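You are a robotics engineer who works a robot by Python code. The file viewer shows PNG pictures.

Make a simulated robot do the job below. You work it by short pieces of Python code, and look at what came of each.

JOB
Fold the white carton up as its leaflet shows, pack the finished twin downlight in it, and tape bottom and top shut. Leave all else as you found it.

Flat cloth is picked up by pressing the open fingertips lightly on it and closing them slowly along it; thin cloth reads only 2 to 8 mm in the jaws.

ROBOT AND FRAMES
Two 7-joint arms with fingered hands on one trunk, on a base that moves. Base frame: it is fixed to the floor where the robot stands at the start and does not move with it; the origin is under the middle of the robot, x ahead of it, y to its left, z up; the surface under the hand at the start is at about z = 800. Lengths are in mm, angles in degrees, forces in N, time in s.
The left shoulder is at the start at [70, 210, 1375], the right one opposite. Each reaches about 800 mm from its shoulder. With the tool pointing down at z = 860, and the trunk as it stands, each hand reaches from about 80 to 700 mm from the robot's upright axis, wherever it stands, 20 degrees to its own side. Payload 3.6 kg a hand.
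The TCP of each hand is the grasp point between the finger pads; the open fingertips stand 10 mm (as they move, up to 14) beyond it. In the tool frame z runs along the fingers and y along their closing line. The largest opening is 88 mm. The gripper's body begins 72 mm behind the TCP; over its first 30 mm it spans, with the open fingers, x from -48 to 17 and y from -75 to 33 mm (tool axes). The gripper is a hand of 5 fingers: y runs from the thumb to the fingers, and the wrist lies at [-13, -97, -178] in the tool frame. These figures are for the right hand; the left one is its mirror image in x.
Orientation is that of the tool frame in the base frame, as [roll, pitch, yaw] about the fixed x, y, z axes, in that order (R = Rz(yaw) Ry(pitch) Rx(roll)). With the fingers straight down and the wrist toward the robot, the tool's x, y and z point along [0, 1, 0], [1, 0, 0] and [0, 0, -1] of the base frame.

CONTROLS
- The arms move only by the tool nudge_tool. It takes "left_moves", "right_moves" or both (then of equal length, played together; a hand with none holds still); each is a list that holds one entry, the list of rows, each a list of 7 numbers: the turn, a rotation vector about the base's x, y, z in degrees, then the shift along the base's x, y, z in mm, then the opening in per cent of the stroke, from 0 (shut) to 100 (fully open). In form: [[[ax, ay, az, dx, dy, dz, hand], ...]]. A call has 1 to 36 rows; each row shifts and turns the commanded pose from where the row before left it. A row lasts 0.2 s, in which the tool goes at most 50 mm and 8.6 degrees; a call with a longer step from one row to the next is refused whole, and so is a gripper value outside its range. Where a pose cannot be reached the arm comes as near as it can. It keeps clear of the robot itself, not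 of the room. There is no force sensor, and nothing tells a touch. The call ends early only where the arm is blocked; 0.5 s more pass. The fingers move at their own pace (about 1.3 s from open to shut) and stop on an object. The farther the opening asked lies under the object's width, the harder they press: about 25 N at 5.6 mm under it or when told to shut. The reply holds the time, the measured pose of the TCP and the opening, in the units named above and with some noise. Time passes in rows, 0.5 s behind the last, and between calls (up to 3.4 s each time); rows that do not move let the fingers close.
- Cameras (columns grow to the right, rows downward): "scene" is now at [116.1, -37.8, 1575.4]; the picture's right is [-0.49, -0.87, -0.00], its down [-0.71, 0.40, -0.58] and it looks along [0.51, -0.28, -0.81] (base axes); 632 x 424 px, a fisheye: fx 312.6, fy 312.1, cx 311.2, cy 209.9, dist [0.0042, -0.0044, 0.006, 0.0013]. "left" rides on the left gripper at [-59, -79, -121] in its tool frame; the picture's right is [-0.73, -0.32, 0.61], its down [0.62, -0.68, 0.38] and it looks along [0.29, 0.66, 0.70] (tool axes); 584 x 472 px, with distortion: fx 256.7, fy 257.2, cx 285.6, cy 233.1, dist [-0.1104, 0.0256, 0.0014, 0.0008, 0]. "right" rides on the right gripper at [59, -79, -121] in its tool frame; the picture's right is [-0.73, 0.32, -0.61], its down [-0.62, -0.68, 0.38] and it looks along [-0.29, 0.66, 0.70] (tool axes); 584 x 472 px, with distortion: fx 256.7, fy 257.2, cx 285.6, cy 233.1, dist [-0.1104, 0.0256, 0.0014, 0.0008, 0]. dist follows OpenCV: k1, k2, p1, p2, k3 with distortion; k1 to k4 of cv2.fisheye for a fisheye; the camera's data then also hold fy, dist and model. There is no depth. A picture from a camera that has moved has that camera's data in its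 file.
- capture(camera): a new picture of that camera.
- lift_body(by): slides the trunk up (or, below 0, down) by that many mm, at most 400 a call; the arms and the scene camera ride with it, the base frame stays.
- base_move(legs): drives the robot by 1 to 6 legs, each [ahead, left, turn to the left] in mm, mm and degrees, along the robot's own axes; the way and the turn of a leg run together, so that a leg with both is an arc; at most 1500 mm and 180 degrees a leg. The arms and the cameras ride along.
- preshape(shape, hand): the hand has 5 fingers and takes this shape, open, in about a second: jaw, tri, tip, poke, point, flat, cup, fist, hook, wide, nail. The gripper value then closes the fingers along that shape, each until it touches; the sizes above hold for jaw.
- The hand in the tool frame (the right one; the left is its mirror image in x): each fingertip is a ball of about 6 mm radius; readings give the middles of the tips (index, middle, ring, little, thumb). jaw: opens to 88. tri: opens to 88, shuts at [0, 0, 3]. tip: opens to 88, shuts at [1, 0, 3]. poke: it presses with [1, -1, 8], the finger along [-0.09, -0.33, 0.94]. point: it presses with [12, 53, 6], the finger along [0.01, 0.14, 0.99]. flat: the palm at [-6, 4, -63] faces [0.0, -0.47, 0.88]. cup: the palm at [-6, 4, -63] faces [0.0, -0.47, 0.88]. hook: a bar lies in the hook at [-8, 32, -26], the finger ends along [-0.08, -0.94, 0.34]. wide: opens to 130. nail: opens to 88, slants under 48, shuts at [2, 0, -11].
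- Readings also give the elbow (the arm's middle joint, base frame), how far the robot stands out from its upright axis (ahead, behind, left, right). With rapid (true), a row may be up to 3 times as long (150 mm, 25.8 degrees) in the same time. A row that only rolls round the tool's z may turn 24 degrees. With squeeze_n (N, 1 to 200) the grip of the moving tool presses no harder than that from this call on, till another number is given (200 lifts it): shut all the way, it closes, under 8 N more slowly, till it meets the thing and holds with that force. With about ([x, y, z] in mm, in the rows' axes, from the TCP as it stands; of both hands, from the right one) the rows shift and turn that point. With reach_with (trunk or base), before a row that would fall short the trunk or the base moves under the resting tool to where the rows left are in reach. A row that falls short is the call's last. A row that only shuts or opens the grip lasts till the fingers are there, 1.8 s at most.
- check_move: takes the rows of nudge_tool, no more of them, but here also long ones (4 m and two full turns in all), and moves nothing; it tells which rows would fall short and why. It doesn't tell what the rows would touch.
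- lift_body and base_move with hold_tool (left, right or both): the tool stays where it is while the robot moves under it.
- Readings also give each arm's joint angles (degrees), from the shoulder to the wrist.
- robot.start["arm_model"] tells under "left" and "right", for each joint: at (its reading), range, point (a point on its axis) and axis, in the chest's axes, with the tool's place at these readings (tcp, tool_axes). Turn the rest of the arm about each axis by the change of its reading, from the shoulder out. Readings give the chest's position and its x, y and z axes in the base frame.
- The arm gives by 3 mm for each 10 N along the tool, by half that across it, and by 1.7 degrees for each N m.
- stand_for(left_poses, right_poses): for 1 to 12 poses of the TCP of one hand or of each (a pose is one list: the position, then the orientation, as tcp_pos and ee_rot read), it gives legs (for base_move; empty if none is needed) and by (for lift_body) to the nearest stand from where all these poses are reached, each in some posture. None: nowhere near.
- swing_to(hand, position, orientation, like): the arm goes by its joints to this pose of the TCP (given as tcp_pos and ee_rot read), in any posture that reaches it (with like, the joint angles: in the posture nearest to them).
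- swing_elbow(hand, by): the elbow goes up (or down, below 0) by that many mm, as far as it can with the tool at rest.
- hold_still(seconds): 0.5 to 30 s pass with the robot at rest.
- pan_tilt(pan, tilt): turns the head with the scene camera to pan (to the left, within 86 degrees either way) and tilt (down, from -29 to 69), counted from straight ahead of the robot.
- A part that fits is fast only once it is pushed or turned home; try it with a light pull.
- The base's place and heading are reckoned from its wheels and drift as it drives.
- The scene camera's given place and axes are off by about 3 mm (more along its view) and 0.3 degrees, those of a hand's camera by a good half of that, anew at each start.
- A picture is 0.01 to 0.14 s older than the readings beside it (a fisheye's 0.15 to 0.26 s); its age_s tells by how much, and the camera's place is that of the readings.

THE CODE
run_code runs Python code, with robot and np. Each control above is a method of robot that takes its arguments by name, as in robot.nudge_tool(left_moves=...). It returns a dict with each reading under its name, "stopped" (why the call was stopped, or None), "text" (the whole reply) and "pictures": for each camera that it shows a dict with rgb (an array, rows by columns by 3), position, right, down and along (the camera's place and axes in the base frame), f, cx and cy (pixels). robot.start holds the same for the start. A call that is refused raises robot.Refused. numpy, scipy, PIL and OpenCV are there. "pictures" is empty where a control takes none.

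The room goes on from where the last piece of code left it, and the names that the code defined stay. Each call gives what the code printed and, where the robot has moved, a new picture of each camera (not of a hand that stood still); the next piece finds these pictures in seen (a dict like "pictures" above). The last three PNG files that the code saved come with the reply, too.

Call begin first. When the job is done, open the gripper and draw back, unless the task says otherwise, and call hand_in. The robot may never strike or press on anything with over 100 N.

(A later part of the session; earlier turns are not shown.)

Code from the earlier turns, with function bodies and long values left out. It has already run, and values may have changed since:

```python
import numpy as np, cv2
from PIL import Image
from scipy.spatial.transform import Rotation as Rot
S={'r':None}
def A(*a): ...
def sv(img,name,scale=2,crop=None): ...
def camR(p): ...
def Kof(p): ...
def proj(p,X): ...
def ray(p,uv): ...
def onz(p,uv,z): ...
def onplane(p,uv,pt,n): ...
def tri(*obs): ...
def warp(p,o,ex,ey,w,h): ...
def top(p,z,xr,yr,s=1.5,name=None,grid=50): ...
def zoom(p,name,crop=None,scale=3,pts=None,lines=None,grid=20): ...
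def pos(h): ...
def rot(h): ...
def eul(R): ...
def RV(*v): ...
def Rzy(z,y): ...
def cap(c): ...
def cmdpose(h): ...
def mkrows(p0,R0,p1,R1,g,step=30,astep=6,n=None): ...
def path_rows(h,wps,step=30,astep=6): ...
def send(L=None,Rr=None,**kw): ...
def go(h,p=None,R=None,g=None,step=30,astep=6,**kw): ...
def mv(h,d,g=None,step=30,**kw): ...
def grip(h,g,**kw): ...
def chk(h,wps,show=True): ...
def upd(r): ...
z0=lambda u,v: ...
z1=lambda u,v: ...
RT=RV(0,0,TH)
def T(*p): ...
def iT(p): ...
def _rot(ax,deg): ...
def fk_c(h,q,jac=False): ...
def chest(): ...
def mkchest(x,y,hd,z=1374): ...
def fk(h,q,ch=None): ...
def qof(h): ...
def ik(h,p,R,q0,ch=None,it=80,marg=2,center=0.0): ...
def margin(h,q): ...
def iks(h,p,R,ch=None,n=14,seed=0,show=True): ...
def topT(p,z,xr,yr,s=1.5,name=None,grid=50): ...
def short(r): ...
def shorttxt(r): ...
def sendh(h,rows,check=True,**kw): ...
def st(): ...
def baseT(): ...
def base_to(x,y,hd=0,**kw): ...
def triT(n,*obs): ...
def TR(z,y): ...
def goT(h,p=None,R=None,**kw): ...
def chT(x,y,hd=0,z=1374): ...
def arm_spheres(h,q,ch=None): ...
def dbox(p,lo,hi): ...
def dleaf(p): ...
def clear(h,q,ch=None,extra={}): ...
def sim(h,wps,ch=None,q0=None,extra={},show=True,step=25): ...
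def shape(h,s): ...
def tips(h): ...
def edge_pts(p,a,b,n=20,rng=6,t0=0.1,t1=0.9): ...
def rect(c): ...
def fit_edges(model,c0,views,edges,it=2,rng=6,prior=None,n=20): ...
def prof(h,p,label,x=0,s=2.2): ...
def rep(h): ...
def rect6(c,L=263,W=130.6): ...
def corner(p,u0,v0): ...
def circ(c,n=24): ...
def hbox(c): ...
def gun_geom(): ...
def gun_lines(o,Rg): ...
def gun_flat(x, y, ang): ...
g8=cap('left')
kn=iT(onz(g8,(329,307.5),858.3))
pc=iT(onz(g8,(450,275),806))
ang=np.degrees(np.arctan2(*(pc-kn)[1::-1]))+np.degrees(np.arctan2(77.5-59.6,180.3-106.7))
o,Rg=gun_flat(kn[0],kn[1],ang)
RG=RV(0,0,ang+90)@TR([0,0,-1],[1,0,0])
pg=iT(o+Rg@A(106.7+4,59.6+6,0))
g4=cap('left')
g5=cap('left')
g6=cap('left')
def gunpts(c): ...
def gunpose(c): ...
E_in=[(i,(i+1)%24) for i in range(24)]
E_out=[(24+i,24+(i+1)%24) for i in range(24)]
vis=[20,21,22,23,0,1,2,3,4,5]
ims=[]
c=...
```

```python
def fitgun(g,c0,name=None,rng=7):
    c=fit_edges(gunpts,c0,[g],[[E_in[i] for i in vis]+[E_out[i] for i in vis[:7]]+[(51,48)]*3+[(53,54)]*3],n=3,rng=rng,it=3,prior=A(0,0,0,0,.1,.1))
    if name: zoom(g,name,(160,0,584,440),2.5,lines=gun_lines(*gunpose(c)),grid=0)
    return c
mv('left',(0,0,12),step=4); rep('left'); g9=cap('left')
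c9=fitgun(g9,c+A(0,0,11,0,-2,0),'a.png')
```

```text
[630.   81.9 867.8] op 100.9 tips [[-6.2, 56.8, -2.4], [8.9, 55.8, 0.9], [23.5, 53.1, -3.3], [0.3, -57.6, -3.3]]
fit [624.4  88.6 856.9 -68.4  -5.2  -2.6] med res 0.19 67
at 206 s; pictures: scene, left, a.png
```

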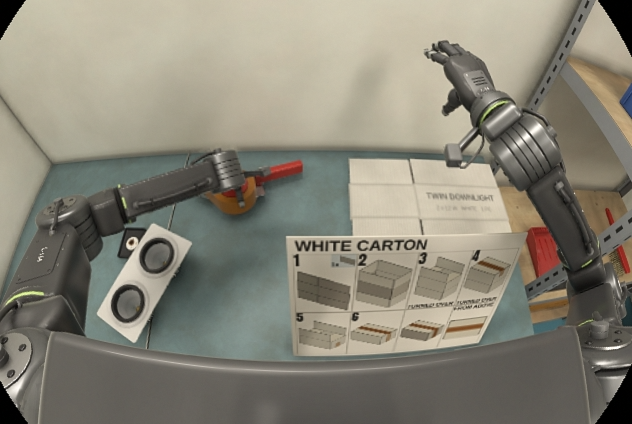

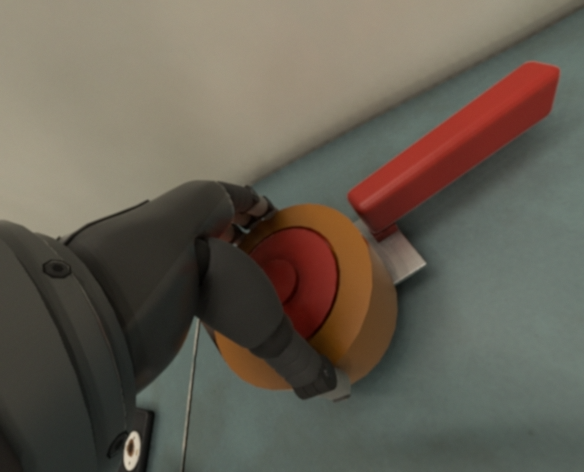

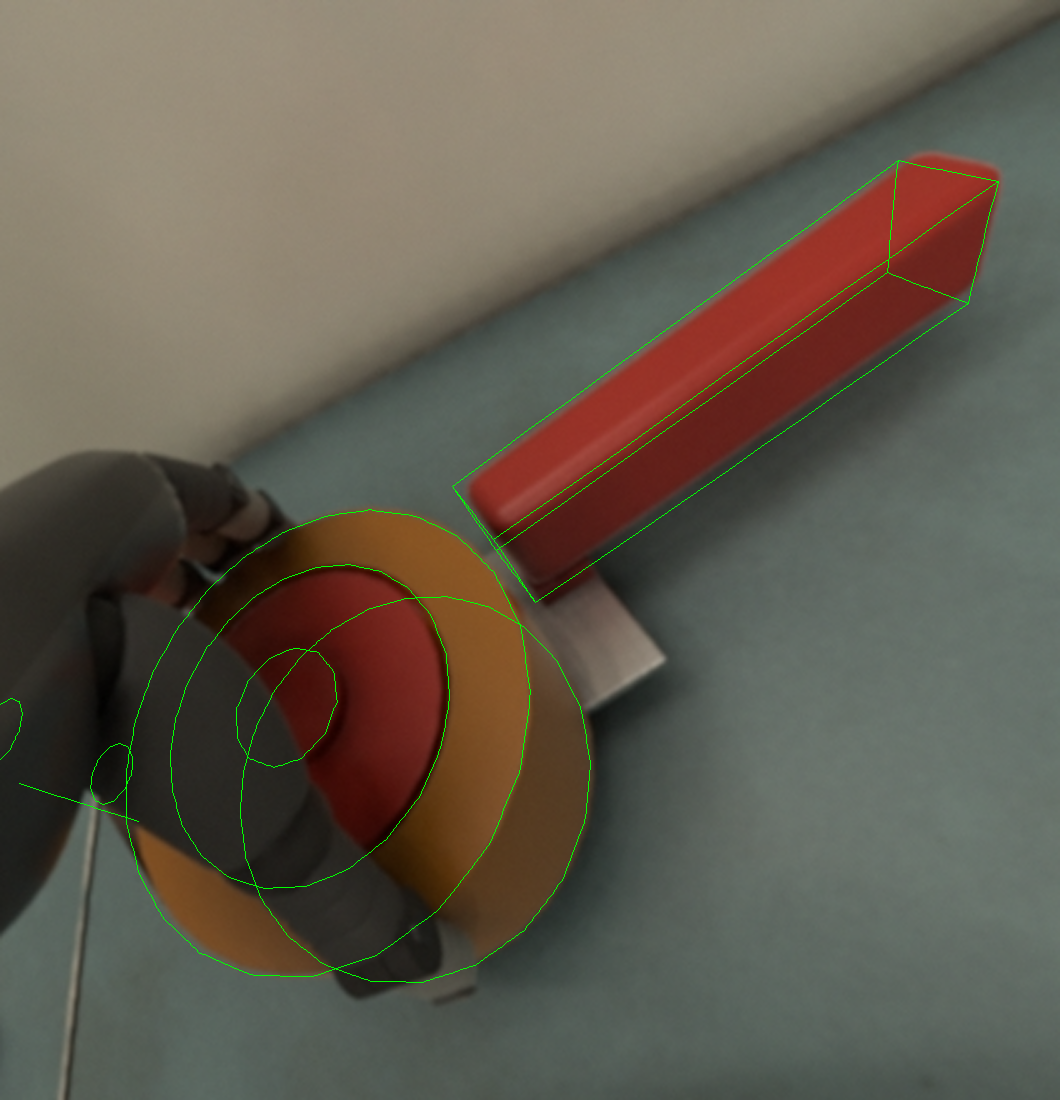

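```python
res=sim('left',[((635,270,870),None),((635,450,870),None),((635,450,842),None)])
goT('left',(635,270,870),step=15); rep('left'); goT('left',(635,450,868),step=15); rep('left')
g10=cap('left'); st()
```

```text
[635 270 870] q [ 58  56 -87  82  35 -47  74] err 0.0 m 14 elb [ 298  348 1178] clr (94, 'table', 'hand')
[635 450 870] q [ 60  58 -89  50  77 -26  26] err 0.0 m 37 elb [ 292  356 1187] clr (95, 'tableL', 'hand')
[635 450 842] q [ 57  54 -88  42  83 -23  19] err 0.0 m 40 elb [ 303  340 1168] clr (67, 'tableL', 'hand')
[634.6 269.9 871. ] op 100.0 tips [[-4.0, 56.6, -1.9], [8.8, 54.9, 0.8], [23.4, 53.0, -0.7], [1.1, -59.5, -3.1]]
[635.1 451.5 868.7] op 100.9 tips [[-6.2, 55.1, -1.6], [8.8, 54.9, 0.8], [23.4, 53.0, -0.7], [1.1, -59.5, -3.1]]
left T [635.1 451.5 868.7] z [ 0.   -0.01 -1.  ] y [ 0.93  0.38 -0.  ] open 100.9 wide q [ 59  58 -88  49  77 -25  25] elbT [ 288.  353. 1190.]
right T [ 585.2 -301.3 1213.6] z [ 0.76  0.02 -0.65] y [0.62 0.28 0.73] open 87.7 jaw q [ 24  53 -19 140  12 -58  38] elbT [ 233. -549. 1122.]
baseT [  61.8  -100.65] hd -0.3 chest z 1283.8 t 212.8
at 213 s; pictures: scene, left
```

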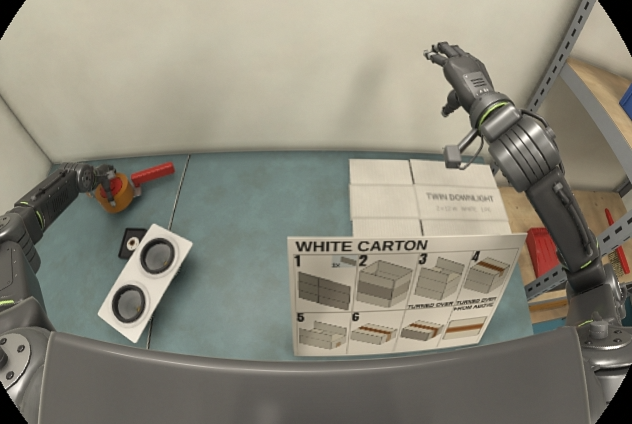

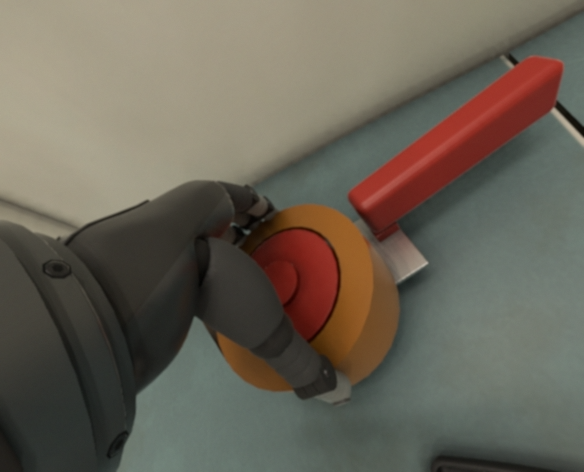

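```python
mv('left',(0,0,-20),step=5); mv('left',(0,0,-6),step=2); rep('left')
grip('left',100); mv('left',(0,0,60),step=12); g11=cap('left')
goT('left',(600,300,950),TR([0,0,-1],[1,-0.1,0]))
shape('left','jaw')
RC=TR([0,0,-1],[0.35,-0.94,0])
res=sim('left',[((630,0,920),RC),((630,-270,870),RC),((630,-270,818),RC),((650,-50,818),RC),((650,165,818),RC)])
```

```text
[635.8 450.3 845. ] op 100.0 tips [[-4.9, 55.6, -2.5], [8.8, 54.9, 0.8], [23.4, 53.0, -0.7], [1.1, -59.5, -3.1]]
[630   0 920] q [ 68  34 -88  74  98 -44 -41] err 0.0 m 37 elb [ 380  260 1179] clr (137, 'wall', 'hand')
[ 630 -270  870] q [ 64 -21 -90  15 102 -39 -48] err 2.4 m 2 elb [ 378  -26 1160] clr (32, 'leaf', 'fore')
[ 630 -270  818] q [ 58 -21 -90  13 103 -33 -53] err 20.3 m 2 elb [ 365  -26 1136] clr (2, 'leaf', 'fore')
[650 -50 818] q [ 58  14 -83  43 103 -41 -59] err 31.2 m 8 elb [ 389  159 1122] clr (6, 'leaf', 'fore')
[650 165 818] q [ 56  28 -72  30 116 -58 -90] err 0.0 m 23 elb [ 369  233 1129] clr (43, 'table', 'hand')
at 221 s; pictures: scene, left
```

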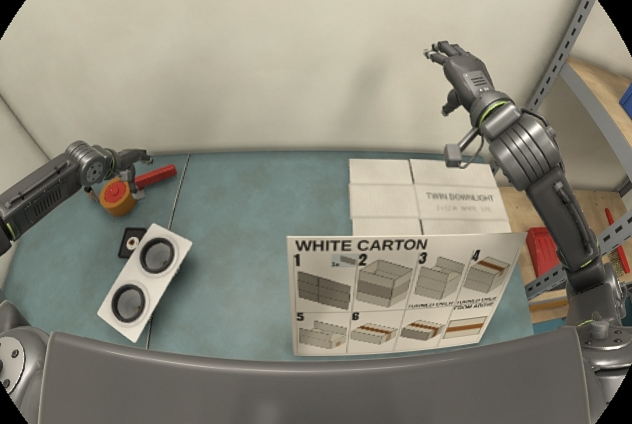

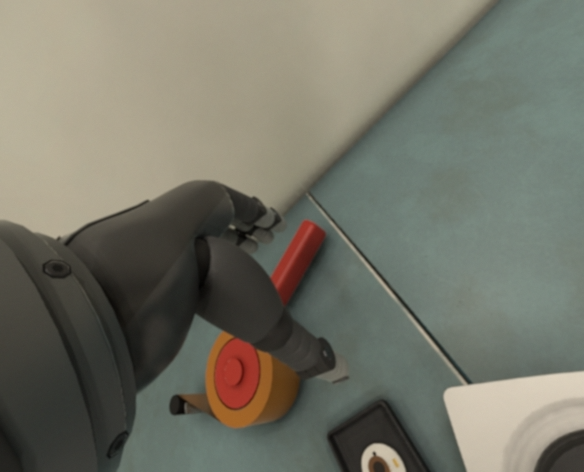

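```python
def flatR(d,n):
    d=np.array(d,float);d/=np.linalg.norm(d);n=np.array(n,float);n=n-d*(n@d);n/=np.linalg.norm(n)
    return TR(0.47*d+0.883*n,0.883*d-0.47*n)
FT={'left':A(8,88,-17),'right':A(-8,88,-17)}
def at(R,pT,off): return np.array(pT,float)-iT(R@np.array(off,float))   # TCP (T) that puts tool point off at pT
r=shape('left','flat'); print(r['left_fingertips'])
RC=flatR([0.22,-0.8,-0.56],[0,0,-1]); print(RT.T@RC)
W=[(at(RC,p,FT['left']),RC) for p in [(630,-30,920),(620,-240,870),(620,-240,816),(640,-20,816),(640,195,816)]]
res=sim('left',W)
```

```text
[[-8.5, 77.5, -16.7], [9.2, 86.8, -14.0], [26.6, 77.4, -14.1], [45.5, 60.5, -27.8], [-39.8, 43.5, -36.2]]
[[ 0.96  0.26 -0.03]
 [ 0.27 -0.96  0.1 ]
 [-0.   -0.1  -0.99]]
[599  54 912] q [ 68  41 -90  80  98 -49 -45] err 0.0 m 32 elb [ 362  292 1189] clr (135, 'table', 'hand')
[ 589 -156  862] q [ 66  10 -95  63  85 -42 -25] err 0.0 m 33 elb [ 409  136 1152] clr (85, 'table', 'hand')
[ 589 -156  808] q [ 59   5 -94  51  89 -39 -36] err 0.0 m 28 elb [ 395  109 1123] clr (31, 'table', 'hand')
[609  64 808] q [ 57  32 -86  58 103 -45 -63] err 0.0 m 32 elb [ 363  246 1131] clr (31, 'table', 'hand')
[609 279 808] q [  58   28  -73    7  119  -70 -112] err 2.1 m 5 elb [ 375  228 1135] clr (31, 'table', 'hand')
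at 224 s; pictures: scene, left
```

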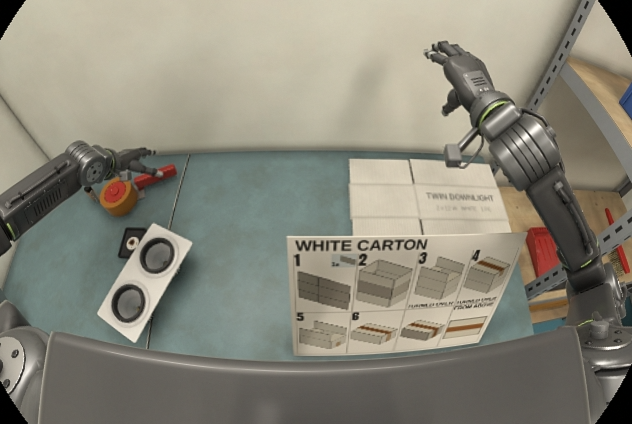

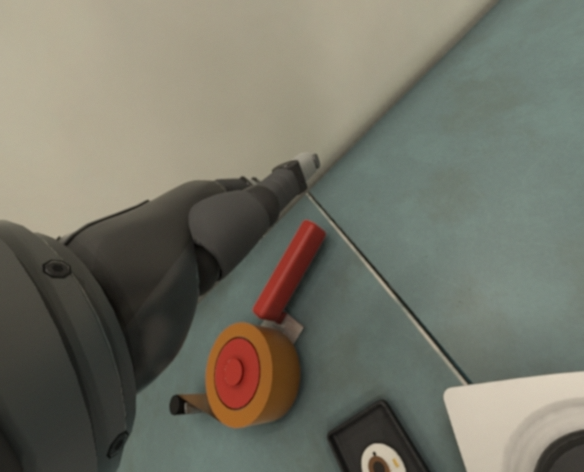

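```python
goT('left',*W[0]); goT('left',*W[1]); st(); print(clear('left',qof('left'))[:3])
goT('left',at(RC,(622,-245,826),FT['left']),RC,step=10)
def rept(h): print(iT(pos(h)).round(1),tips(h)[:3].round(1).tolist(),np.array(S['r'][h+'_fingertips'])[:3].tolist())
rept('left')
for i in range(5):
    mv('left',(0,0,-3)); rept('left')
```

```text
left pos err [ 0.13  1.86 -2.38]
left T [ 588.7 -156.7  862.5] z [-0.03  0.1  -0.99] y [ 0.26 -0.96 -0.1 ] open 80.8 flat q [ 66  11 -96  64  86 -42 -25] elbT [ 408.  137. 1156.]
right T [ 583.3 -304.  1212.7] z [ 0.76  0.02 -0.65] y [0.62 0.28 0.73] open 87.7 jaw q [ 25  53 -20 140  12 -59  37] elbT [ 235. -551. 1117.]
baseT [  61.8  -100.65] hd -0.3 chest z 1280.1 t 230.3
[(85, 'leaf', 'cam'), (86, 'table', 'hand'), (179, 'wall', 'hand')]
[ 591.3 -160.8  820.3] [[603.2, -242.6, 833.4], [624.6, -245.2, 827.1], [640.6, -233.6, 831.7]] [[-10.5, 80.3, -21.3], [9.4, 89.1, -15.9], [27.9, 81.8, -19.8]]
[ 591.5 -160.9  818. ] [[603.5, -242.7, 831.1], [624.8, -245.3, 824.8], [640.8, -233.7, 829.4]] [[-10.5, 80.3, -21.3], [9.4, 89.1, -15.9], [27.9, 81.8, -19.8]]
[ 592.  -161.4  814.7] [[604.0, -243.3, 827.8], [625.4, -245.8, 821.5], [641.4, -234.3, 826.1]] [[-10.5, 80.3, -21.3], [9.4, 89.1, -15.9], [27.9, 81.8, -19.8]]
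[ 591.7 -160.8  810.5] [[603.7, -242.7, 823.6], [625.0, -245.2, 817.3], [641.0, -233.6, 821.9]] [[-10.5, 80.3, -21.3], [9.4, 89.1, -15.9], [27.9, 81.8, -19.8]]
[ 592.7 -161.7  807.9] [[604.7, -243.5, 821.0], [626.1, -246.1, 814.7], [642.0, -234.5, 819.3]] [[-10.5, 80.3, -21.3], [9.4, 89.1, -15.9], [27.9, 81.8, -19.8]]
[ 591.3 -161.5  803.9] [[603.3, -243.3, 817.1], [623.9, -246.9, 812.1], [640.6, -234.3, 815.5]] [[-10.5, 80.3, -21.3], [8.4, 89.7, -17.2], [27.9, 81.8, -19.8]]
at 235 s; pictures: scene, left
```

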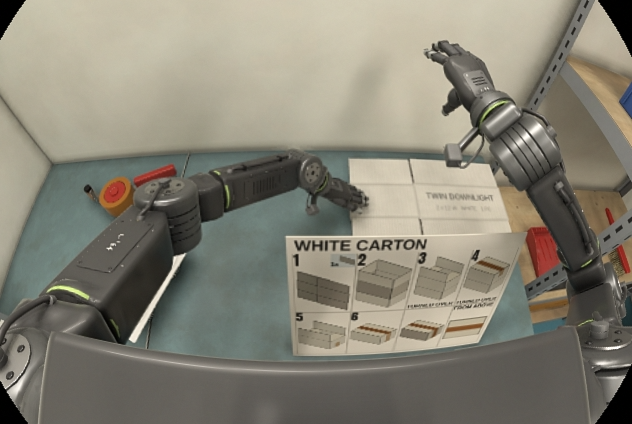

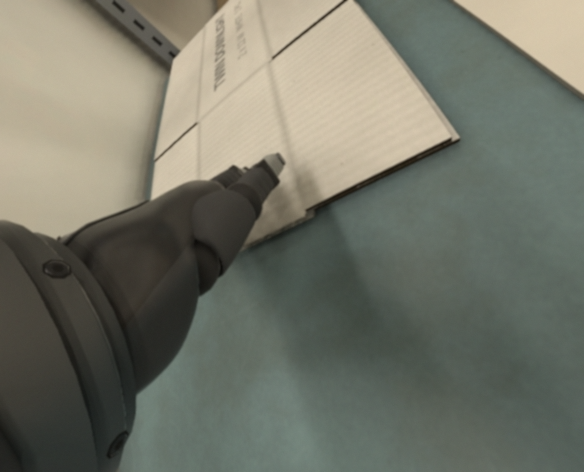

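```python
mv('left',(0,0,-2.5)); rept('left')
mv('left',T(3,60,0),step=10); rept('left')
s9=cap('scene'); topT(s9,808,(380,830),(-720,420),1.35,'a.png')
```

```text
[ 592.5 -161.9  803.5] [[604.3, -243.7, 817.0], [625.7, -247.4, 813.1], [641.6, -234.7, 815.3]] [[-10.5, 80.3, -21.3], [9.1, 90.0, -18.3], [27.9, 81.8, -19.8]]
[ 595.7 -100.4  802. ] [[607.6, -182.3, 815.0], [628.8, -184.7, 808.8], [644.9, -173.3, 813.2]] [[-10.5, 80.3, -21.3], [9.3, 88.9, -16.1], [27.9, 81.8, -19.8]]
at 238 s; pictures: scene, left, a.png
```

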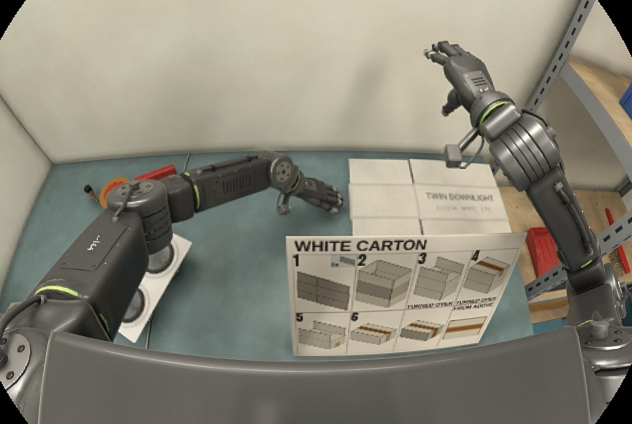

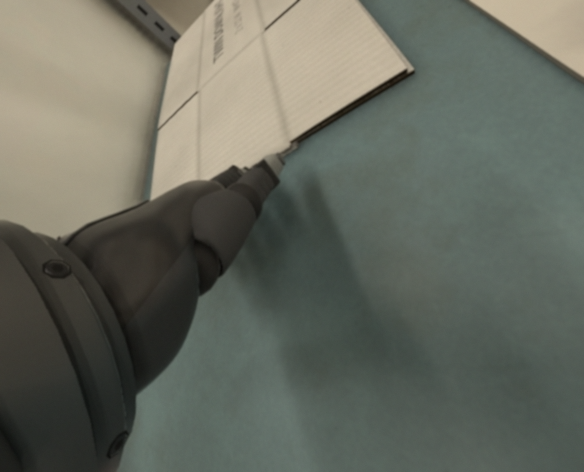

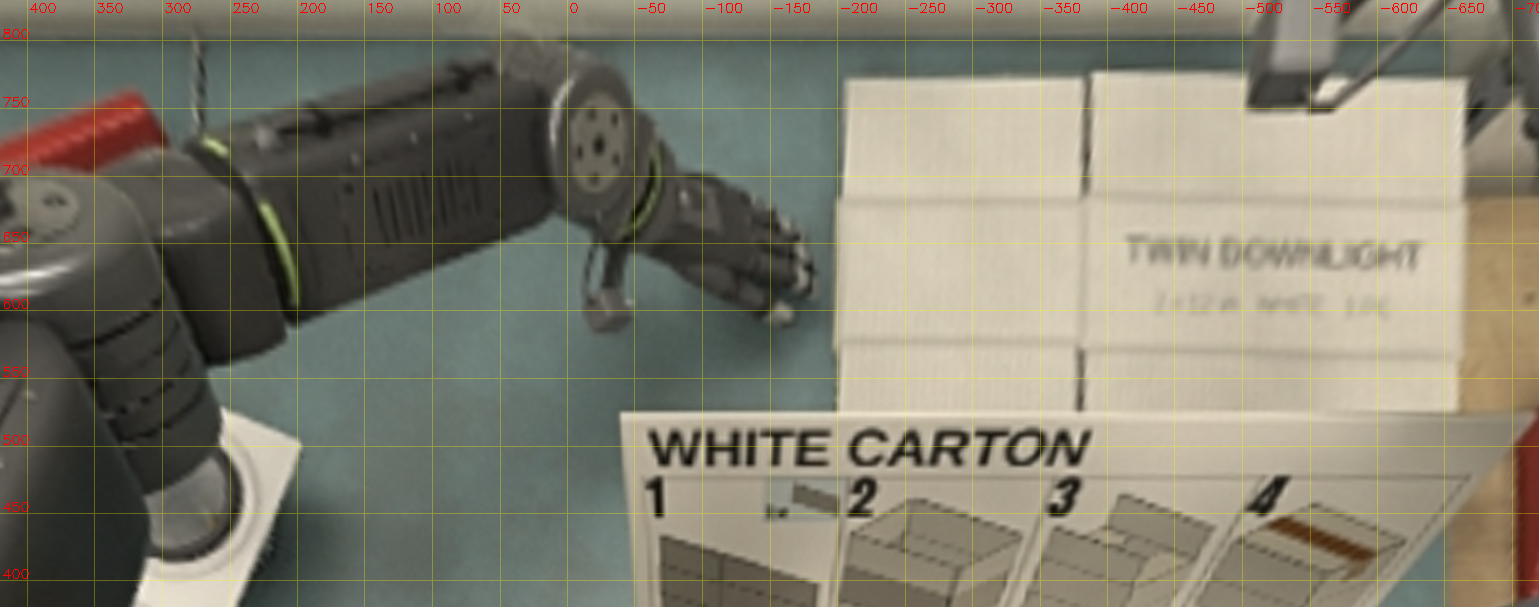

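```python
mv('left',(0,0,25)); 
res=sim('left',[(at(RC,(622,-285,835),FT['left']),RC),(at(RC,(622,-285,803),FT['left']),RC)])
goT('left',at(RC,(622,-285,835),FT['left']),RC)
goT('left',at(RC,(622,-285,812),FT['left']),RC,step=6); rept('left')
for i in range(3):
    mv('left',(0,0,-3.5)); rept('left')
mv('left',T(2,40,0),step=8); rept('left')
s9=cap('scene'); topT(s9,808,(380,830),(-720,420),1.35,'a.png')
```

```text
[ 591 -201  827] q [ 61  -2 -94  45  88 -40 -34] err 0.0 m 21 elb [ 396   70 1132] clr (45, 'leaf', 'fore')
[ 591 -201  795] q [ 57  -8 -91  32  92 -39 -45] err 0.0 m 15 elb [ 381   41 1117] clr (18, 'table', 'hand')
[ 592.1 -200.1  804.7] [[603.7, -281.9, 818.3], [625.1, -286.8, 814.6], [641.1, -273.0, 816.8]] [[-10.5, 80.3, -21.3], [8.9, 91.0, -18.5], [27.9, 81.8, -19.8]]
[ 591.6 -201.   802.7] [[602.9, -282.7, 817.0], [624.9, -287.8, 814.5], [640.4, -273.9, 815.6]] [[-10.5, 80.3, -21.3], [9.3, 91.2, -19.6], [27.9, 81.8, -19.8]]
[ 591.6 -201.5  799.8] [[603.0, -283.0, 814.8], [625.1, -289.2, 812.6], [640.4, -274.2, 813.5]] [[-10.5, 80.3, -21.3], [9.1, 92.2, -19.9], [27.9, 81.8, -19.8]]
[ 592.5 -201.5  799.5] [[604.7, -284.3, 815.1], [625.2, -289.3, 814.0], [640.7, -275.6, 814.9]] [[-10.0, 81.9, -20.7], [8.4, 92.2, -20.1], [27.0, 83.0, -20.4]]
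[ 593.2 -165.9  799.4] [[605.8, -248.5, 815.6], [626.4, -253.7, 812.6], [641.5, -238.9, 814.2]] [[-9.6, 81.8, -21.6], [8.9, 92.4, -19.2], [27.4, 82.0, -20.0]]
at 245 s; pictures: scene, left, a.png
```

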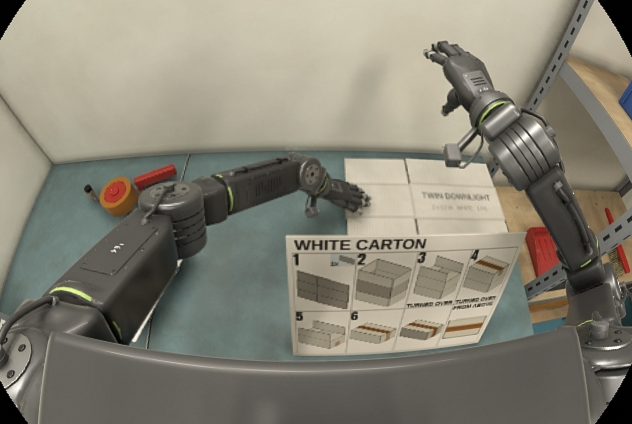

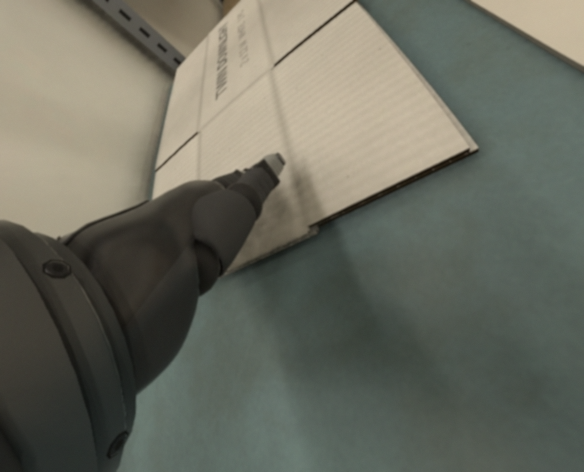

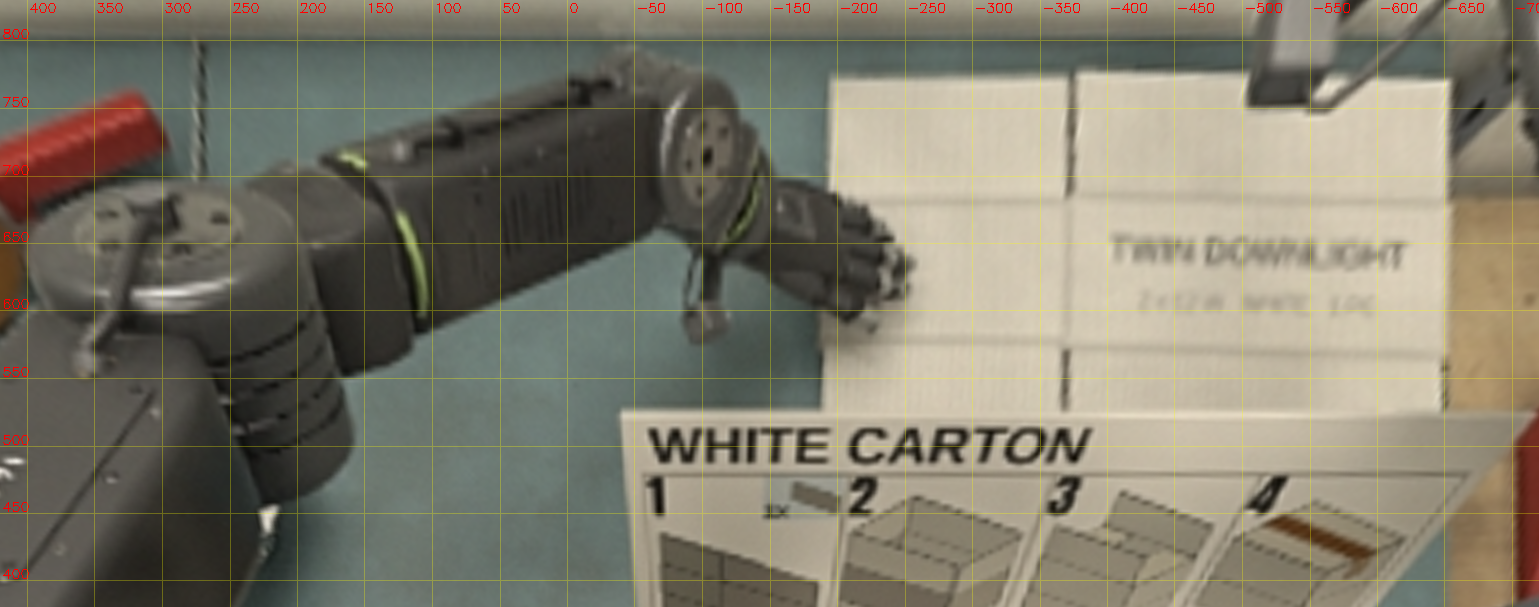

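```python
mv('left',(0,0,40),step=15); goT('left',(560,100,960),RC); 
RP=flatR([0.35,-0.25,-0.9],[0,1,0])
for bx,by,bz in [(80,-250,1380),(80,-250,1340),(90,-280,1390)]:
    ch=chT(bx,by,0,bz);print('base',bx,by,bz)
    p=at(RP,(620,-668,900),FT['right'])
    qs=iks('right',T(*p),RP,ch,n=8)
    if qs: res=sim('right',[(at(RP,p,FT['right']),RP) for p in [(620,-668,808),(625,-450,808),(630,-230,808)]],ch=ch,q0=qs[0])
```

```text
base 80 -250 1380
[ 45  61 -73  79  79 -40 102] m 41 elbT [ 275. -714. 1265.] wristT [ 527. -661. 1127.]
[  42   61  -69   79 -102   42  -78] m 39 elbT [ 271. -713. 1259.] wristT [ 527. -662. 1127.]
[ 27  56 -44  79  69 -51  98] m 30 elbT [ 253. -700. 1221.] wristT [ 527. -661. 1127.]
[ 75  -9 119  79 -54 -65   0] m 14 elbT [ 440. -433. 1288.] wristT [ 527. -662. 1127.]
[ 608 -596  861] q [ 39  49 -73  58  87 -32  87] err 0.0 m 43 elb [ 295 -671 1213] clr (-54, 'post', 'fore')
[ 613 -378  861] q [ 41  33 -79  72  45 -41 138] err 0.0 m 34 elb [ 333 -601 1180] clr (-27, 'post', 'fore')
[ 618 -158  861] q [ 44  -2 -80  47  33 -47 149] err 0.0 m 21 elb [ 364 -421 1165] clr (9, 'leaf', 'fore')
base 80 -250 1340
[  52   66  -78   85 -100   42  -74] m 39 elbT [ 271. -727. 1252.] wristT [ 527. -662. 1127.]
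[ 48  65 -73  85  79 -44 106] m 37 elbT [ 268. -726. 1246.] wristT [ 527. -661. 1127.]
[ 33  62 -50  85  72 -52 103] m 29 elbT [ 253. -718. 1212.] wristT [ 527. -661. 1127.]
[ 84 -10 123  85 -61 -65  -3] m 13 elbT [ 451. -432. 1291.] wristT [ 527. -662. 1127.]
[ 608 -596  861] q [ 45  55 -80  68 -95  33 -84] err 0.0 m 41 elb [ 291 -695 1205] clr (-64, 'post', 'fore')
[ 613 -378  861] q [  47   38  -83   81 -134   45  -37] err 0.0 m 30 elb [ 341 -622 1166] clr (-46, 'post', 'fore')
[ 618 -158  861] q [  48    3  -84   60 -144   53  -25] err 0.0 m 20 elb [ 381 -448 1139] clr (3, 'leaf', 'fore')
base 90 -280 1390
[ 42  60 -72  83  71 -40 111] m 41 elbT [ 282. -741. 1266.] wristT [ 527. -661. 1127.]
[  41   60  -70   83 -109   41  -69] m 40 elbT [ 281. -741. 1264.] wristT [ 527. -662. 1127.]
[ 23  53 -41  83  62 -52 104] m 29 elbT [ 256. -723. 1217.] wristT [ 527. -661. 1127.]
[ 75 -14 121  83 -52 -63  -3] m 9 elbT [ 448. -439. 1300.] wristT [ 527. -662. 1127.]
[ 608 -596  861] q [ 37  48 -73  63  78 -31  98] err 0.0 m 44 elb [ 301 -698 1216] clr (-72, 'post', 'fore')
[ 613 -378  861] q [ 38  29 -76  72  39 -43 141] err 0.0 m 31 elb [ 338 -613 1174] clr (-48, 'post', 'fore')
[ 618 -158  861] q [ 42  -9 -77  38  30 -45 148] err 0.0 m 14 elb [ 363 -414 1174] clr (9, 'leaf', 'fore')
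at 250 s; pictures: scene, left
```

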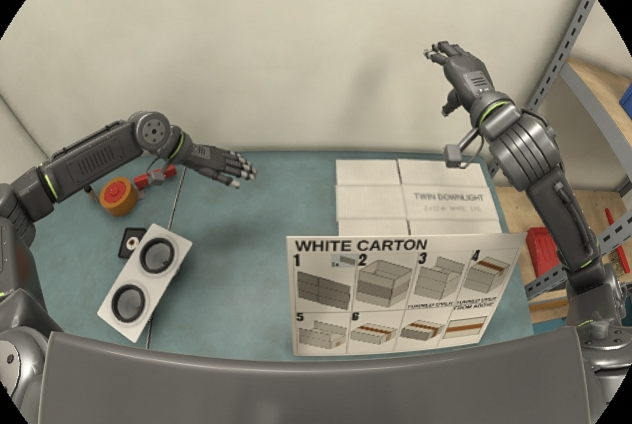

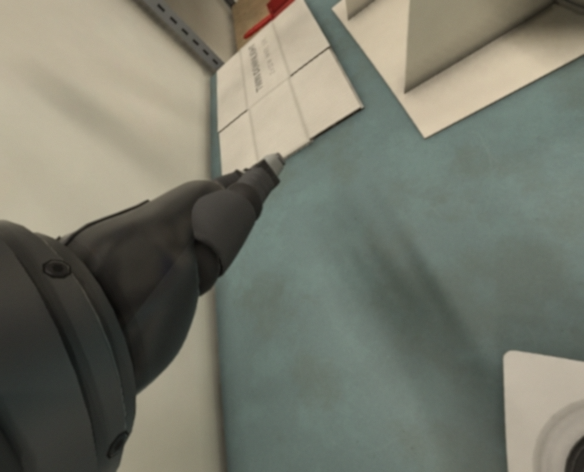

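```python
for d in ([0.15,-0.4,-0.9],[0.25,-0.45,-0.85]):
  RP=flatR(d,[0,1,0])
  for bx,by,bz in [(80,-130,1360),(80,-160,1390),(90,-100,1340)]:
    ch=chT(bx,by,0,bz);print(d,'base',bx,by,bz)
    p=at(RP,(620,-668,900),FT['right'])
    q,e=ik('right',T(*p),RP,(45,45,-70,70,70,-40,100),ch)
    res=sim('right',[(at(RP,p,FT['right']),RP) for p in [(620,-668,808),(625,-550,808),(625,-450,808)]],ch=ch,q0=q)
```

```text
[0.15, -0.4, -0.9] base 80 -130 1360
[ 621 -588  850] q [ 51  31 -65   8  90 -51  57] err 3.5 m 6 elb [ 371 -476 1199] clr (40, 'shelf', 'fore')
[ 626 -470  850] q [ 54  20 -70   4  88 -54  66] err 29.9 m 2 elb [ 395 -416 1195] clr (38, 'table', 'hand')
[ 626 -370  850] q [ 55  10 -77   4  86 -56  78] err 47.1 m 2 elb [ 404 -362 1192] clr (31, 'table', 'hand')
[0.15, -0.4, -0.9] base 80 -160 1390
[ 621 -588  850] q [ 50  26 -66   4  91 -48  57] err 9.6 m 2 elb [ 374 -481 1215] clr (32, 'shelf', 'fore')
[ 626 -470  850] q [ 52  16 -72   4  88 -49  70] err 23.0 m 2 elb [ 390 -427 1210] clr (40, 'table', 'hand')
[ 626 -370  850] q [ 52   6 -78   4  85 -50  83] err 35.9 m 2 elb [ 396 -373 1208] clr (34, 'table', 'hand')
[0.15, -0.4, -0.9] base 90 -100 1340
[ 621 -588  850] q [ 52  36 -65  11  91 -54  56] err 0.2 m 9 elb [ 372 -469 1189] clr (44, 'shelf', 'fore')
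[ 626 -470  850] q [ 55  23 -69   4  90 -58  61] err 36.2 m 2 elb [ 405 -405 1184] clr (36, 'table', 'hand')
[ 626 -370  850] q [ 57  13 -76   4  89 -60  73] err 57.7 m 2 elb [ 417 -352 1180] clr (27, 'table', 'hand')
[0.25, -0.45, -0.85] base 80 -130 1360
[ 617 -586  845] q [ 43  46 -68  39  82 -41  79] err 0.0 m 34 elb [ 315 -538 1197] clr (42, 'shelf', 'fore')
[ 622 -468  845] q [ 44  46 -76  62  60 -43 114] err 0.0 m 38 elb [ 315 -539 1197] clr (25, 'leaf', 'fore')
[ 622 -368  845] q [ 44  39 -78  70  48 -51 132] err 0.0 m 30 elb [ 331 -510 1182] clr (16, 'leaf', 'fore')
[0.25, -0.45, -0.85] base 80 -160 1390
[ 617 -586  845] q [ 42  40 -69  35  80 -38  81] err 0.0 m 33 elb [ 323 -546 1210] clr (30, 'post', 'upper')
[ 622 -468  845] q [ 42  40 -77  57  57 -41 117] err 0.0 m 40 elb [ 324 -544 1209] clr (33, 'leaf', 'fore')
[ 622 -368  845] q [ 43  33 -79  63  45 -48 134] err 0.0 m 33 elb [ 339 -510 1195] clr (23, 'leaf', 'fore')
[0.25, -0.45, -0.85] base 90 -100 1340
[ 617 -586  845] q [ 43  50 -67  41  85 -42  76] err 0.0 m 32 elb [ 314 -526 1190] clr (47, 'table', 'hand')
[ 622 -468  845] q [ 44  52 -75  66  63 -44 112] err 0.0 m 37 elb [ 310 -531 1193] clr (21, 'leaf', 'fore')
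[ 622 -368  845] q [ 44  46 -77  76  50 -51 131] err 0.0 m 30 elb [ 326 -508 1178] clr (13, 'leaf', 'fore')
at 250 s; pictures: none, as the robot has not moved
```

```python
upd(robot.lift_body(by=90)); base_to(85,-130,0); shape('right','flat'); st(); print(S['r']['stands out'],S['r']['trunk travel left (down, up)'])
RP0=flatR([0.3,-0.42,-0.85],[0,1,0]);RP1=flatR([0.22,-0.15,-0.96],[0,1,0]);RP2=flatR([0.22,0.15,-0.96],[0,1,0])
f=FT['right']
W=[((600,-430,1150),flatR([0.7,-0.1,-0.7],[0,0.7,-0.7])),(at(RP0,(625,-668,930),f),RP0),(at(RP0,(625,-668,808),f),RP0),(at(RP0,(625,-600,808),f),RP0),(at(RP1,(625,-450,808),f),RP1),(at(RP2,(630,-330,808),f),RP2),(at(RP2,(635,-225,808),f),RP2)]
res=sim('right',W)
```

```text
left T [ 583.3   73.4 1050.8] z [-0.03  0.1  -0.99] y [ 0.27 -0.96 -0.1 ] open 0.0 flat q [ 74  55 -92  96 100 -51 -43] elbT [ 340.  317. 1314.]
right T [ 607.8 -333.4 1303.3] z [ 0.76  0.02 -0.65] y [0.62 0.28 0.73] open 0.0 flat q [ 25  53 -19 140  12 -59  37] elbT [ 260. -579. 1206.]
baseT [  83.93 -130.72] hd -0.1 chest z 1372.4 t 254.3
[577.0, 267.0, 513.0, 525.0] [-907.0, 33.0]
[ 600 -430 1150] q [ 21  54  -8 107  65 -79  72] err 0.0 m 2 elb [ 245 -584 1212] clr (69, 'post', 'upper')
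[ 619 -587  970] q [ 21  47 -11  69  50 -69  82] err 0.0 m 3 elb [ 256 -557 1183] clr (26, 'shelf', 'hand')
[ 619 -587  848] q [ 29  35 -15  36  50 -50  64] err 0.0 m 15 elb [ 304 -506 1163] clr (37, 'leaf', 'fore')
[ 619 -519  848] q [ 21  33 -18  55  42 -54  82] err 0.0 m 27 elb [ 273 -500 1140] clr (3, 'leaf', 'fore')
[ 619 -384  869] q [ 22  26 -19  62  49 -66  86] err 0.0 m 15 elb [ 285 -466 1126] clr (-16, 'leaf', 'fore')
[ 621 -285  885] q [ 23  19 -17  59  60 -67  79] err 0.0 m 14 elb [ 295 -428 1115] clr (-25, 'leaf', 'fore')
[ 626 -180  885] q [ 25   9 -23  59  51 -63  89] err 0.0 m 15 elb [ 305 -377 1107] clr (-31, 'leaf', 'fore')
at 254 s; pictures: scene, right, left
```

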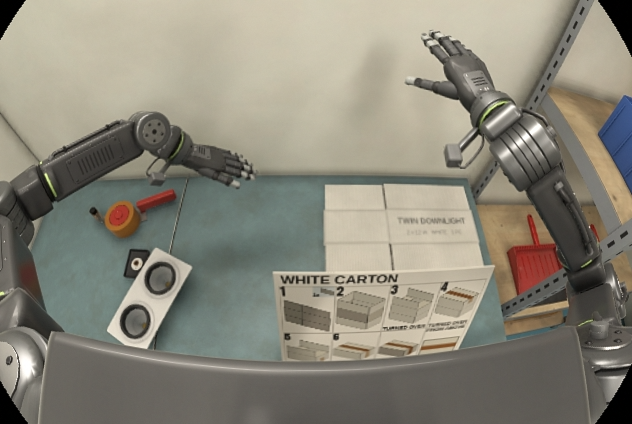

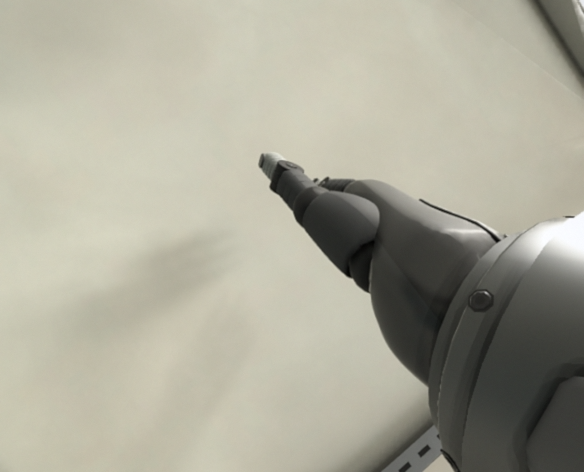

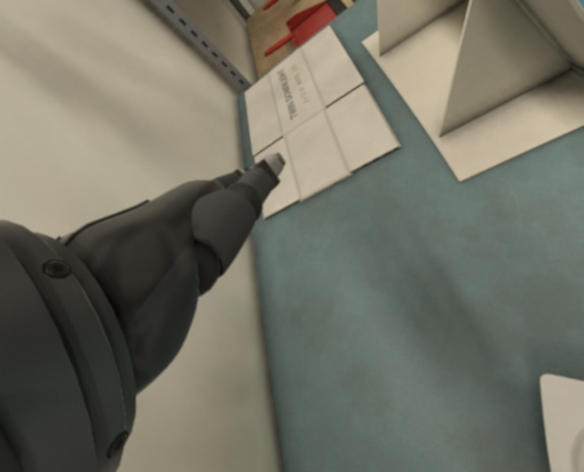

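```python
Rh=flatR([0.7,0.05,-0.7],[-0.3,0.7,-0.7])
res=sim('right',[((600,-340,1120),Rh)])
goT('right',(600,-340,1120),Rh); st()
upd(robot.swing_elbow(hand='right',by=170)); st()
W=[(at(RP0,(625,-600,930),f),RP0),(at(RP0,(625,-668,870),f),RP0),(at(RP0,(625,-668,808),f),RP0),(at(RP0,(625,-600,808),f),RP0),(at(RP1,(625,-450,808),f),RP1),(at(RP2,(630,-330,808),f),RP2),(at(RP2,(635,-225,808),f),RP2)]
res=sim('right',W)
```

```text
[ 600 -340 1120] q [ 29  47 -23 107  62 -79  67] err 0.0 m 2 elb [ 283 -555 1197] clr (69, 'post', 'upper')
left T [ 583.4   73.2 1050.9] z [-0.03  0.1  -0.99] y [ 0.27 -0.96 -0.1 ] open 0.0 flat q [ 74  56 -92  96 100 -51 -43] elbT [ 346.  318. 1314.]
right T [ 599.  -339.5 1119.7] z [-0.14  0.63 -0.76] y [ 0.87 -0.28 -0.4 ] open 0.0 flat q [ 38  57 -39 108  68 -70  72] elbT [ 285. -585. 1238.]
baseT [  84.03 -130.69] hd -0.1 chest z 1370.3 t 257.9
left T [ 583.3   73.4 1051.2] z [-0.03  0.1  -0.99] y [ 0.27 -0.96 -0.1 ] open 0.0 flat q [ 74  56 -92  96 100 -51 -42] elbT [ 343.  316. 1314.]
right T [ 598.9 -339.6 1120. ] z [-0.14  0.63 -0.76] y [ 0.87 -0.28 -0.4 ] open 0.0 flat q [ 110   61 -131  108   88  -33   82] elbT [ 319. -595. 1410.]
baseT [  83.93 -130.72] hd -0.1 chest z 1369.9 t 260.0
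[ 619 -519  970] q [  91   59 -136   82   86  -28  119] err 0.0 m 11 elb [ 331 -589 1354] clr (23, 'post', 'upper')
[ 619 -587  910] q [  72   56 -123   58  113  -25   84] err 0.0 m 12 elb [ 332 -577 1296] clr (35, 'post', 'upper')
[ 619 -587  848] q [  56   46 -111   38  126  -26   67] err 0.0 m 27 elb [ 342 -539 1232] clr (45, 'shelf', 'fore')
[ 619 -519  848] q [  69   44 -133   56  111  -15   99] err 0.0 m 14 elb [ 366 -536 1267] clr (46, 'table', 'hand')
[ 619 -384  869] q [  68   41 -122   63  120  -25   92] err 0.0 m 15 elb [ 377 -521 1263] clr (48, 'table', 'hand')
[ 621 -285  885] q [  58   37 -104   60  133  -31   74] err 0.0 m 29 elb [ 372 -499 1225] clr (52, 'leaf', 'fore')
[ 626 -180  885] q [  62   25 -113   60  128  -22   90] err 0.0 m 33 elb [ 405 -443 1226] clr (55, 'leaf', 'fore')
at 260 s; pictures: scene, right
```

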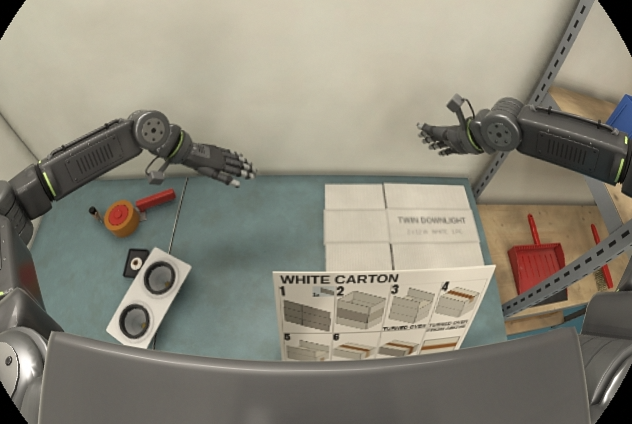

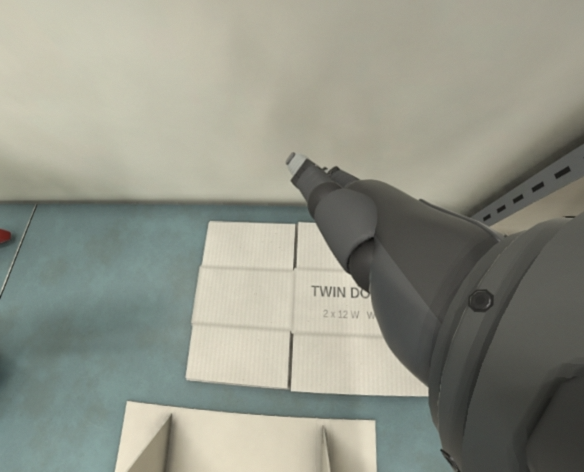

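```python
def safe(h,W,seg=70,lim=12,step=25,astep=6,extra={},show=True,ignore=('table','tableL'),**kw):
    for w in W:
        p0,R0=pos(h),rot(h);p1=p0 if w[0] is None else T(*w[0]);R1=R0 if w[1] is None else w[1]
        rv=Rot.from_matrix(R1@R0.T).as_rotvec(degrees=True);n=int(max(1,np.ceil(np.linalg.norm(p1-p0)/seg),np.ceil(np.linalg.norm(rv)/25)))
        for i in range(1,n+1):
            p=p0+(p1-p0)*i/n;R=RV(rv*i/n)@R0
            q,e,worst,mm=sim(h,[(iT(p),R)],extra=extra,show=False)[0]
            if worst[0]<lim and not(worst[1] in ignore and worst[0]>-5): raise RuntimeError(f'clearance {worst} at {iT(p)}')
            r=go(h,p,R,step=step,astep=astep,**kw)
            if r.get('stopped'): raise RuntimeError('stopped')
        if show: print(h,iT(pos(h)).round(1),'q',np.round(qof(h)).astype(int),'elb',np.round(iT(S['r'][h+'_elbow'])),clear(h,qof(h),extra=extra)[:2])
safe('right',[(at(RP1,(630,-470,900),f),RP1),(at(RP0,(625,-600,860),f),RP0),(at(RP0,(625,-672,850),f),RP0)])
r3=cap('right'); s10=cap('scene'); print(tips('right'))
topT(r3,810,(430,820),(-720,-150),2.5,'a.png',grid=20)
```

```text
right [ 623.5 -403.   961.2] q [  80   53 -121   80  107  -33  104] elb [ 350. -572. 1321.] [(57, 'post', 'upper'), (83, 'shelf', 'upper')]
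right [ 619.4 -519.1  899.5] q [  74   54 -125   71   85  -24  117] elb [ 341. -574. 1302.] [(48, 'post', 'upper'), (63, 'shelf', 'upper')]
right [ 618.6 -590.6  890. ] q [  64   56 -112   55  107  -26   85] elb [ 321. -579. 1272.] [(40, 'shelf', 'fore'), (45, 'post', 'upper')]
[[ 639.19 -667.72  863.79]
 [ 623.51 -671.88  849.81]
 [ 604.53 -668.36  849.65]
 [ 579.46 -660.76  861.7 ]
 [ 649.73 -653.    903.83]]
at 268 s; pictures: scene, right, a.png
```

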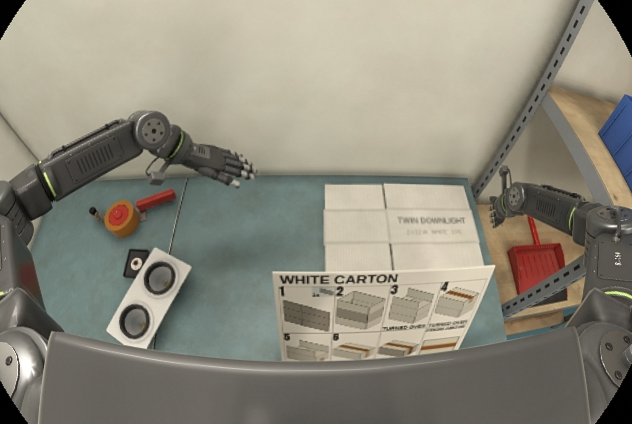

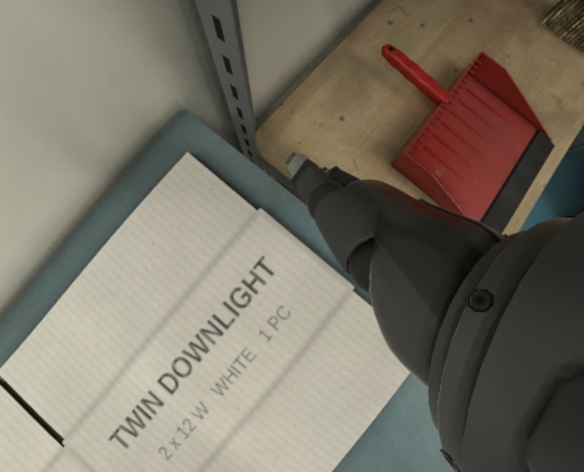

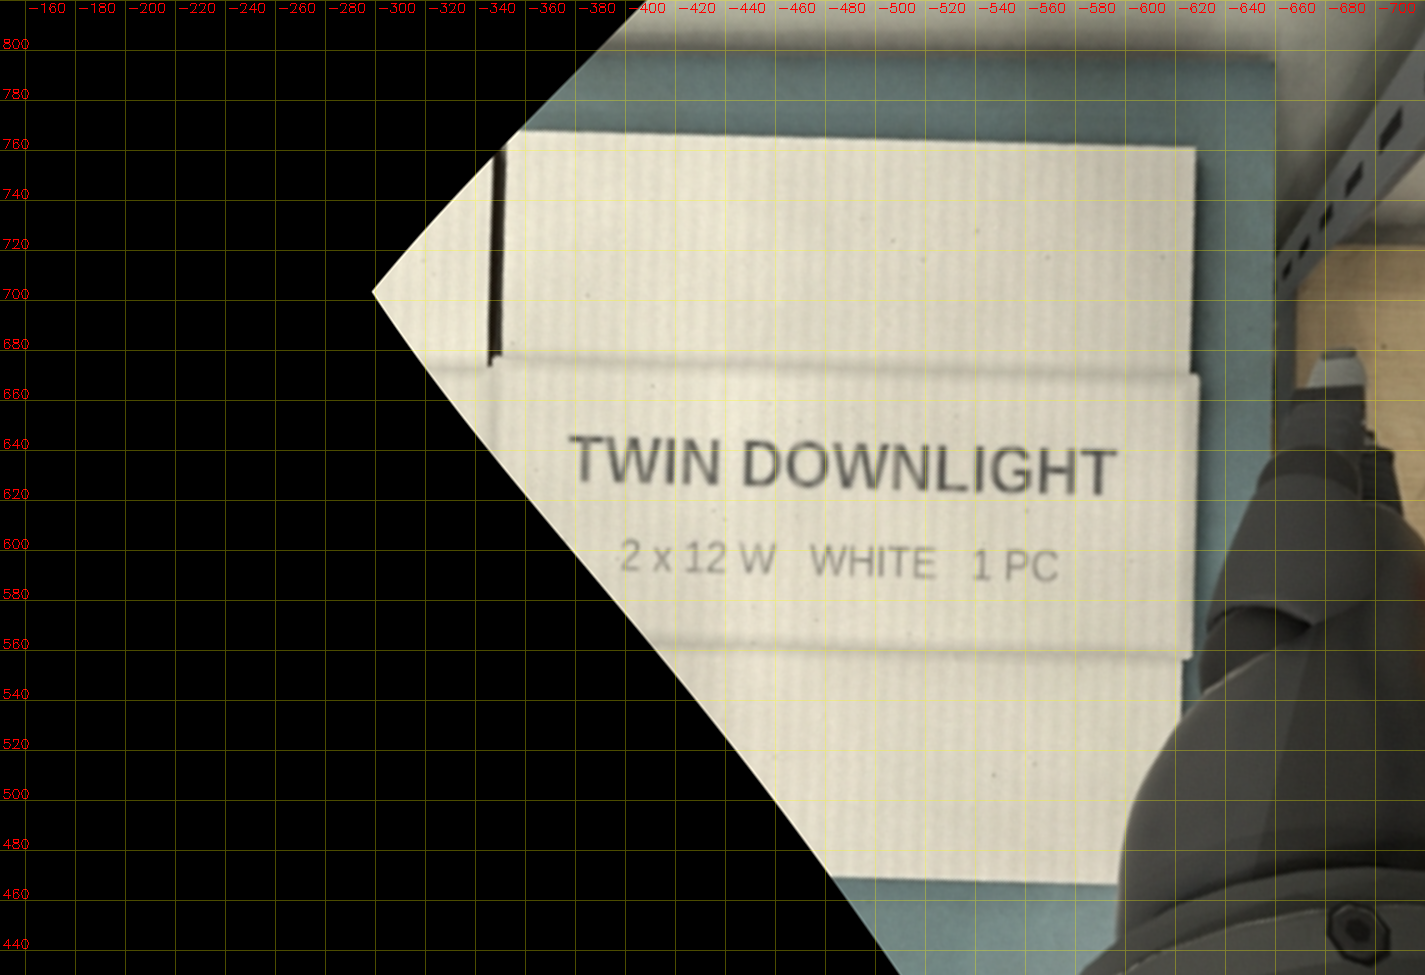

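```python
RP0=RV(0,0,8)@RP0
safe('right',[(at(RP0,(624,-648,825),f),RP0),(at(RP0,(624,-648,808.5),f),RP0)],step=8); print(tips('right')[:3])
safe('right',[(at(RP0,(624,-540,808.5),f),RP0)],step=12); print(tips('right')[:3])
s10=cap('scene'); topT(s10,808,(380,830),(-720,420),1.35,'a.png')
```

```text
right [ 607.5 -569.   863.8] q [  58   53 -108   52  110  -26   73] elb [ 325. -567. 1254.] [(54, 'shelf', 'fore'), (55, 'post', 'upper')]
right [ 608.4 -569.7  849.6] q [  54   50 -104   47  114  -26   67] elb [ 327. -557. 1240.] [(50, 'table', 'hand'), (59, 'post', 'fore')]
[[ 639.72 -643.04  823.15]
 [ 624.71 -649.39  809.25]
 [ 605.43 -648.63  809.2 ]]
right [ 607.5 -461.5  847.8] q [  67   46 -125   66   80  -18  119] elb [ 361. -545. 1266.] [(49, 'table', 'hand'), (52, 'leaf', 'fore')]
[[ 638.37 -534.81  820.67]
 [ 623.84 -542.42  806.25]
 [ 603.93 -540.22  807.01]]
at 273 s; pictures: scene, right, a.png
```

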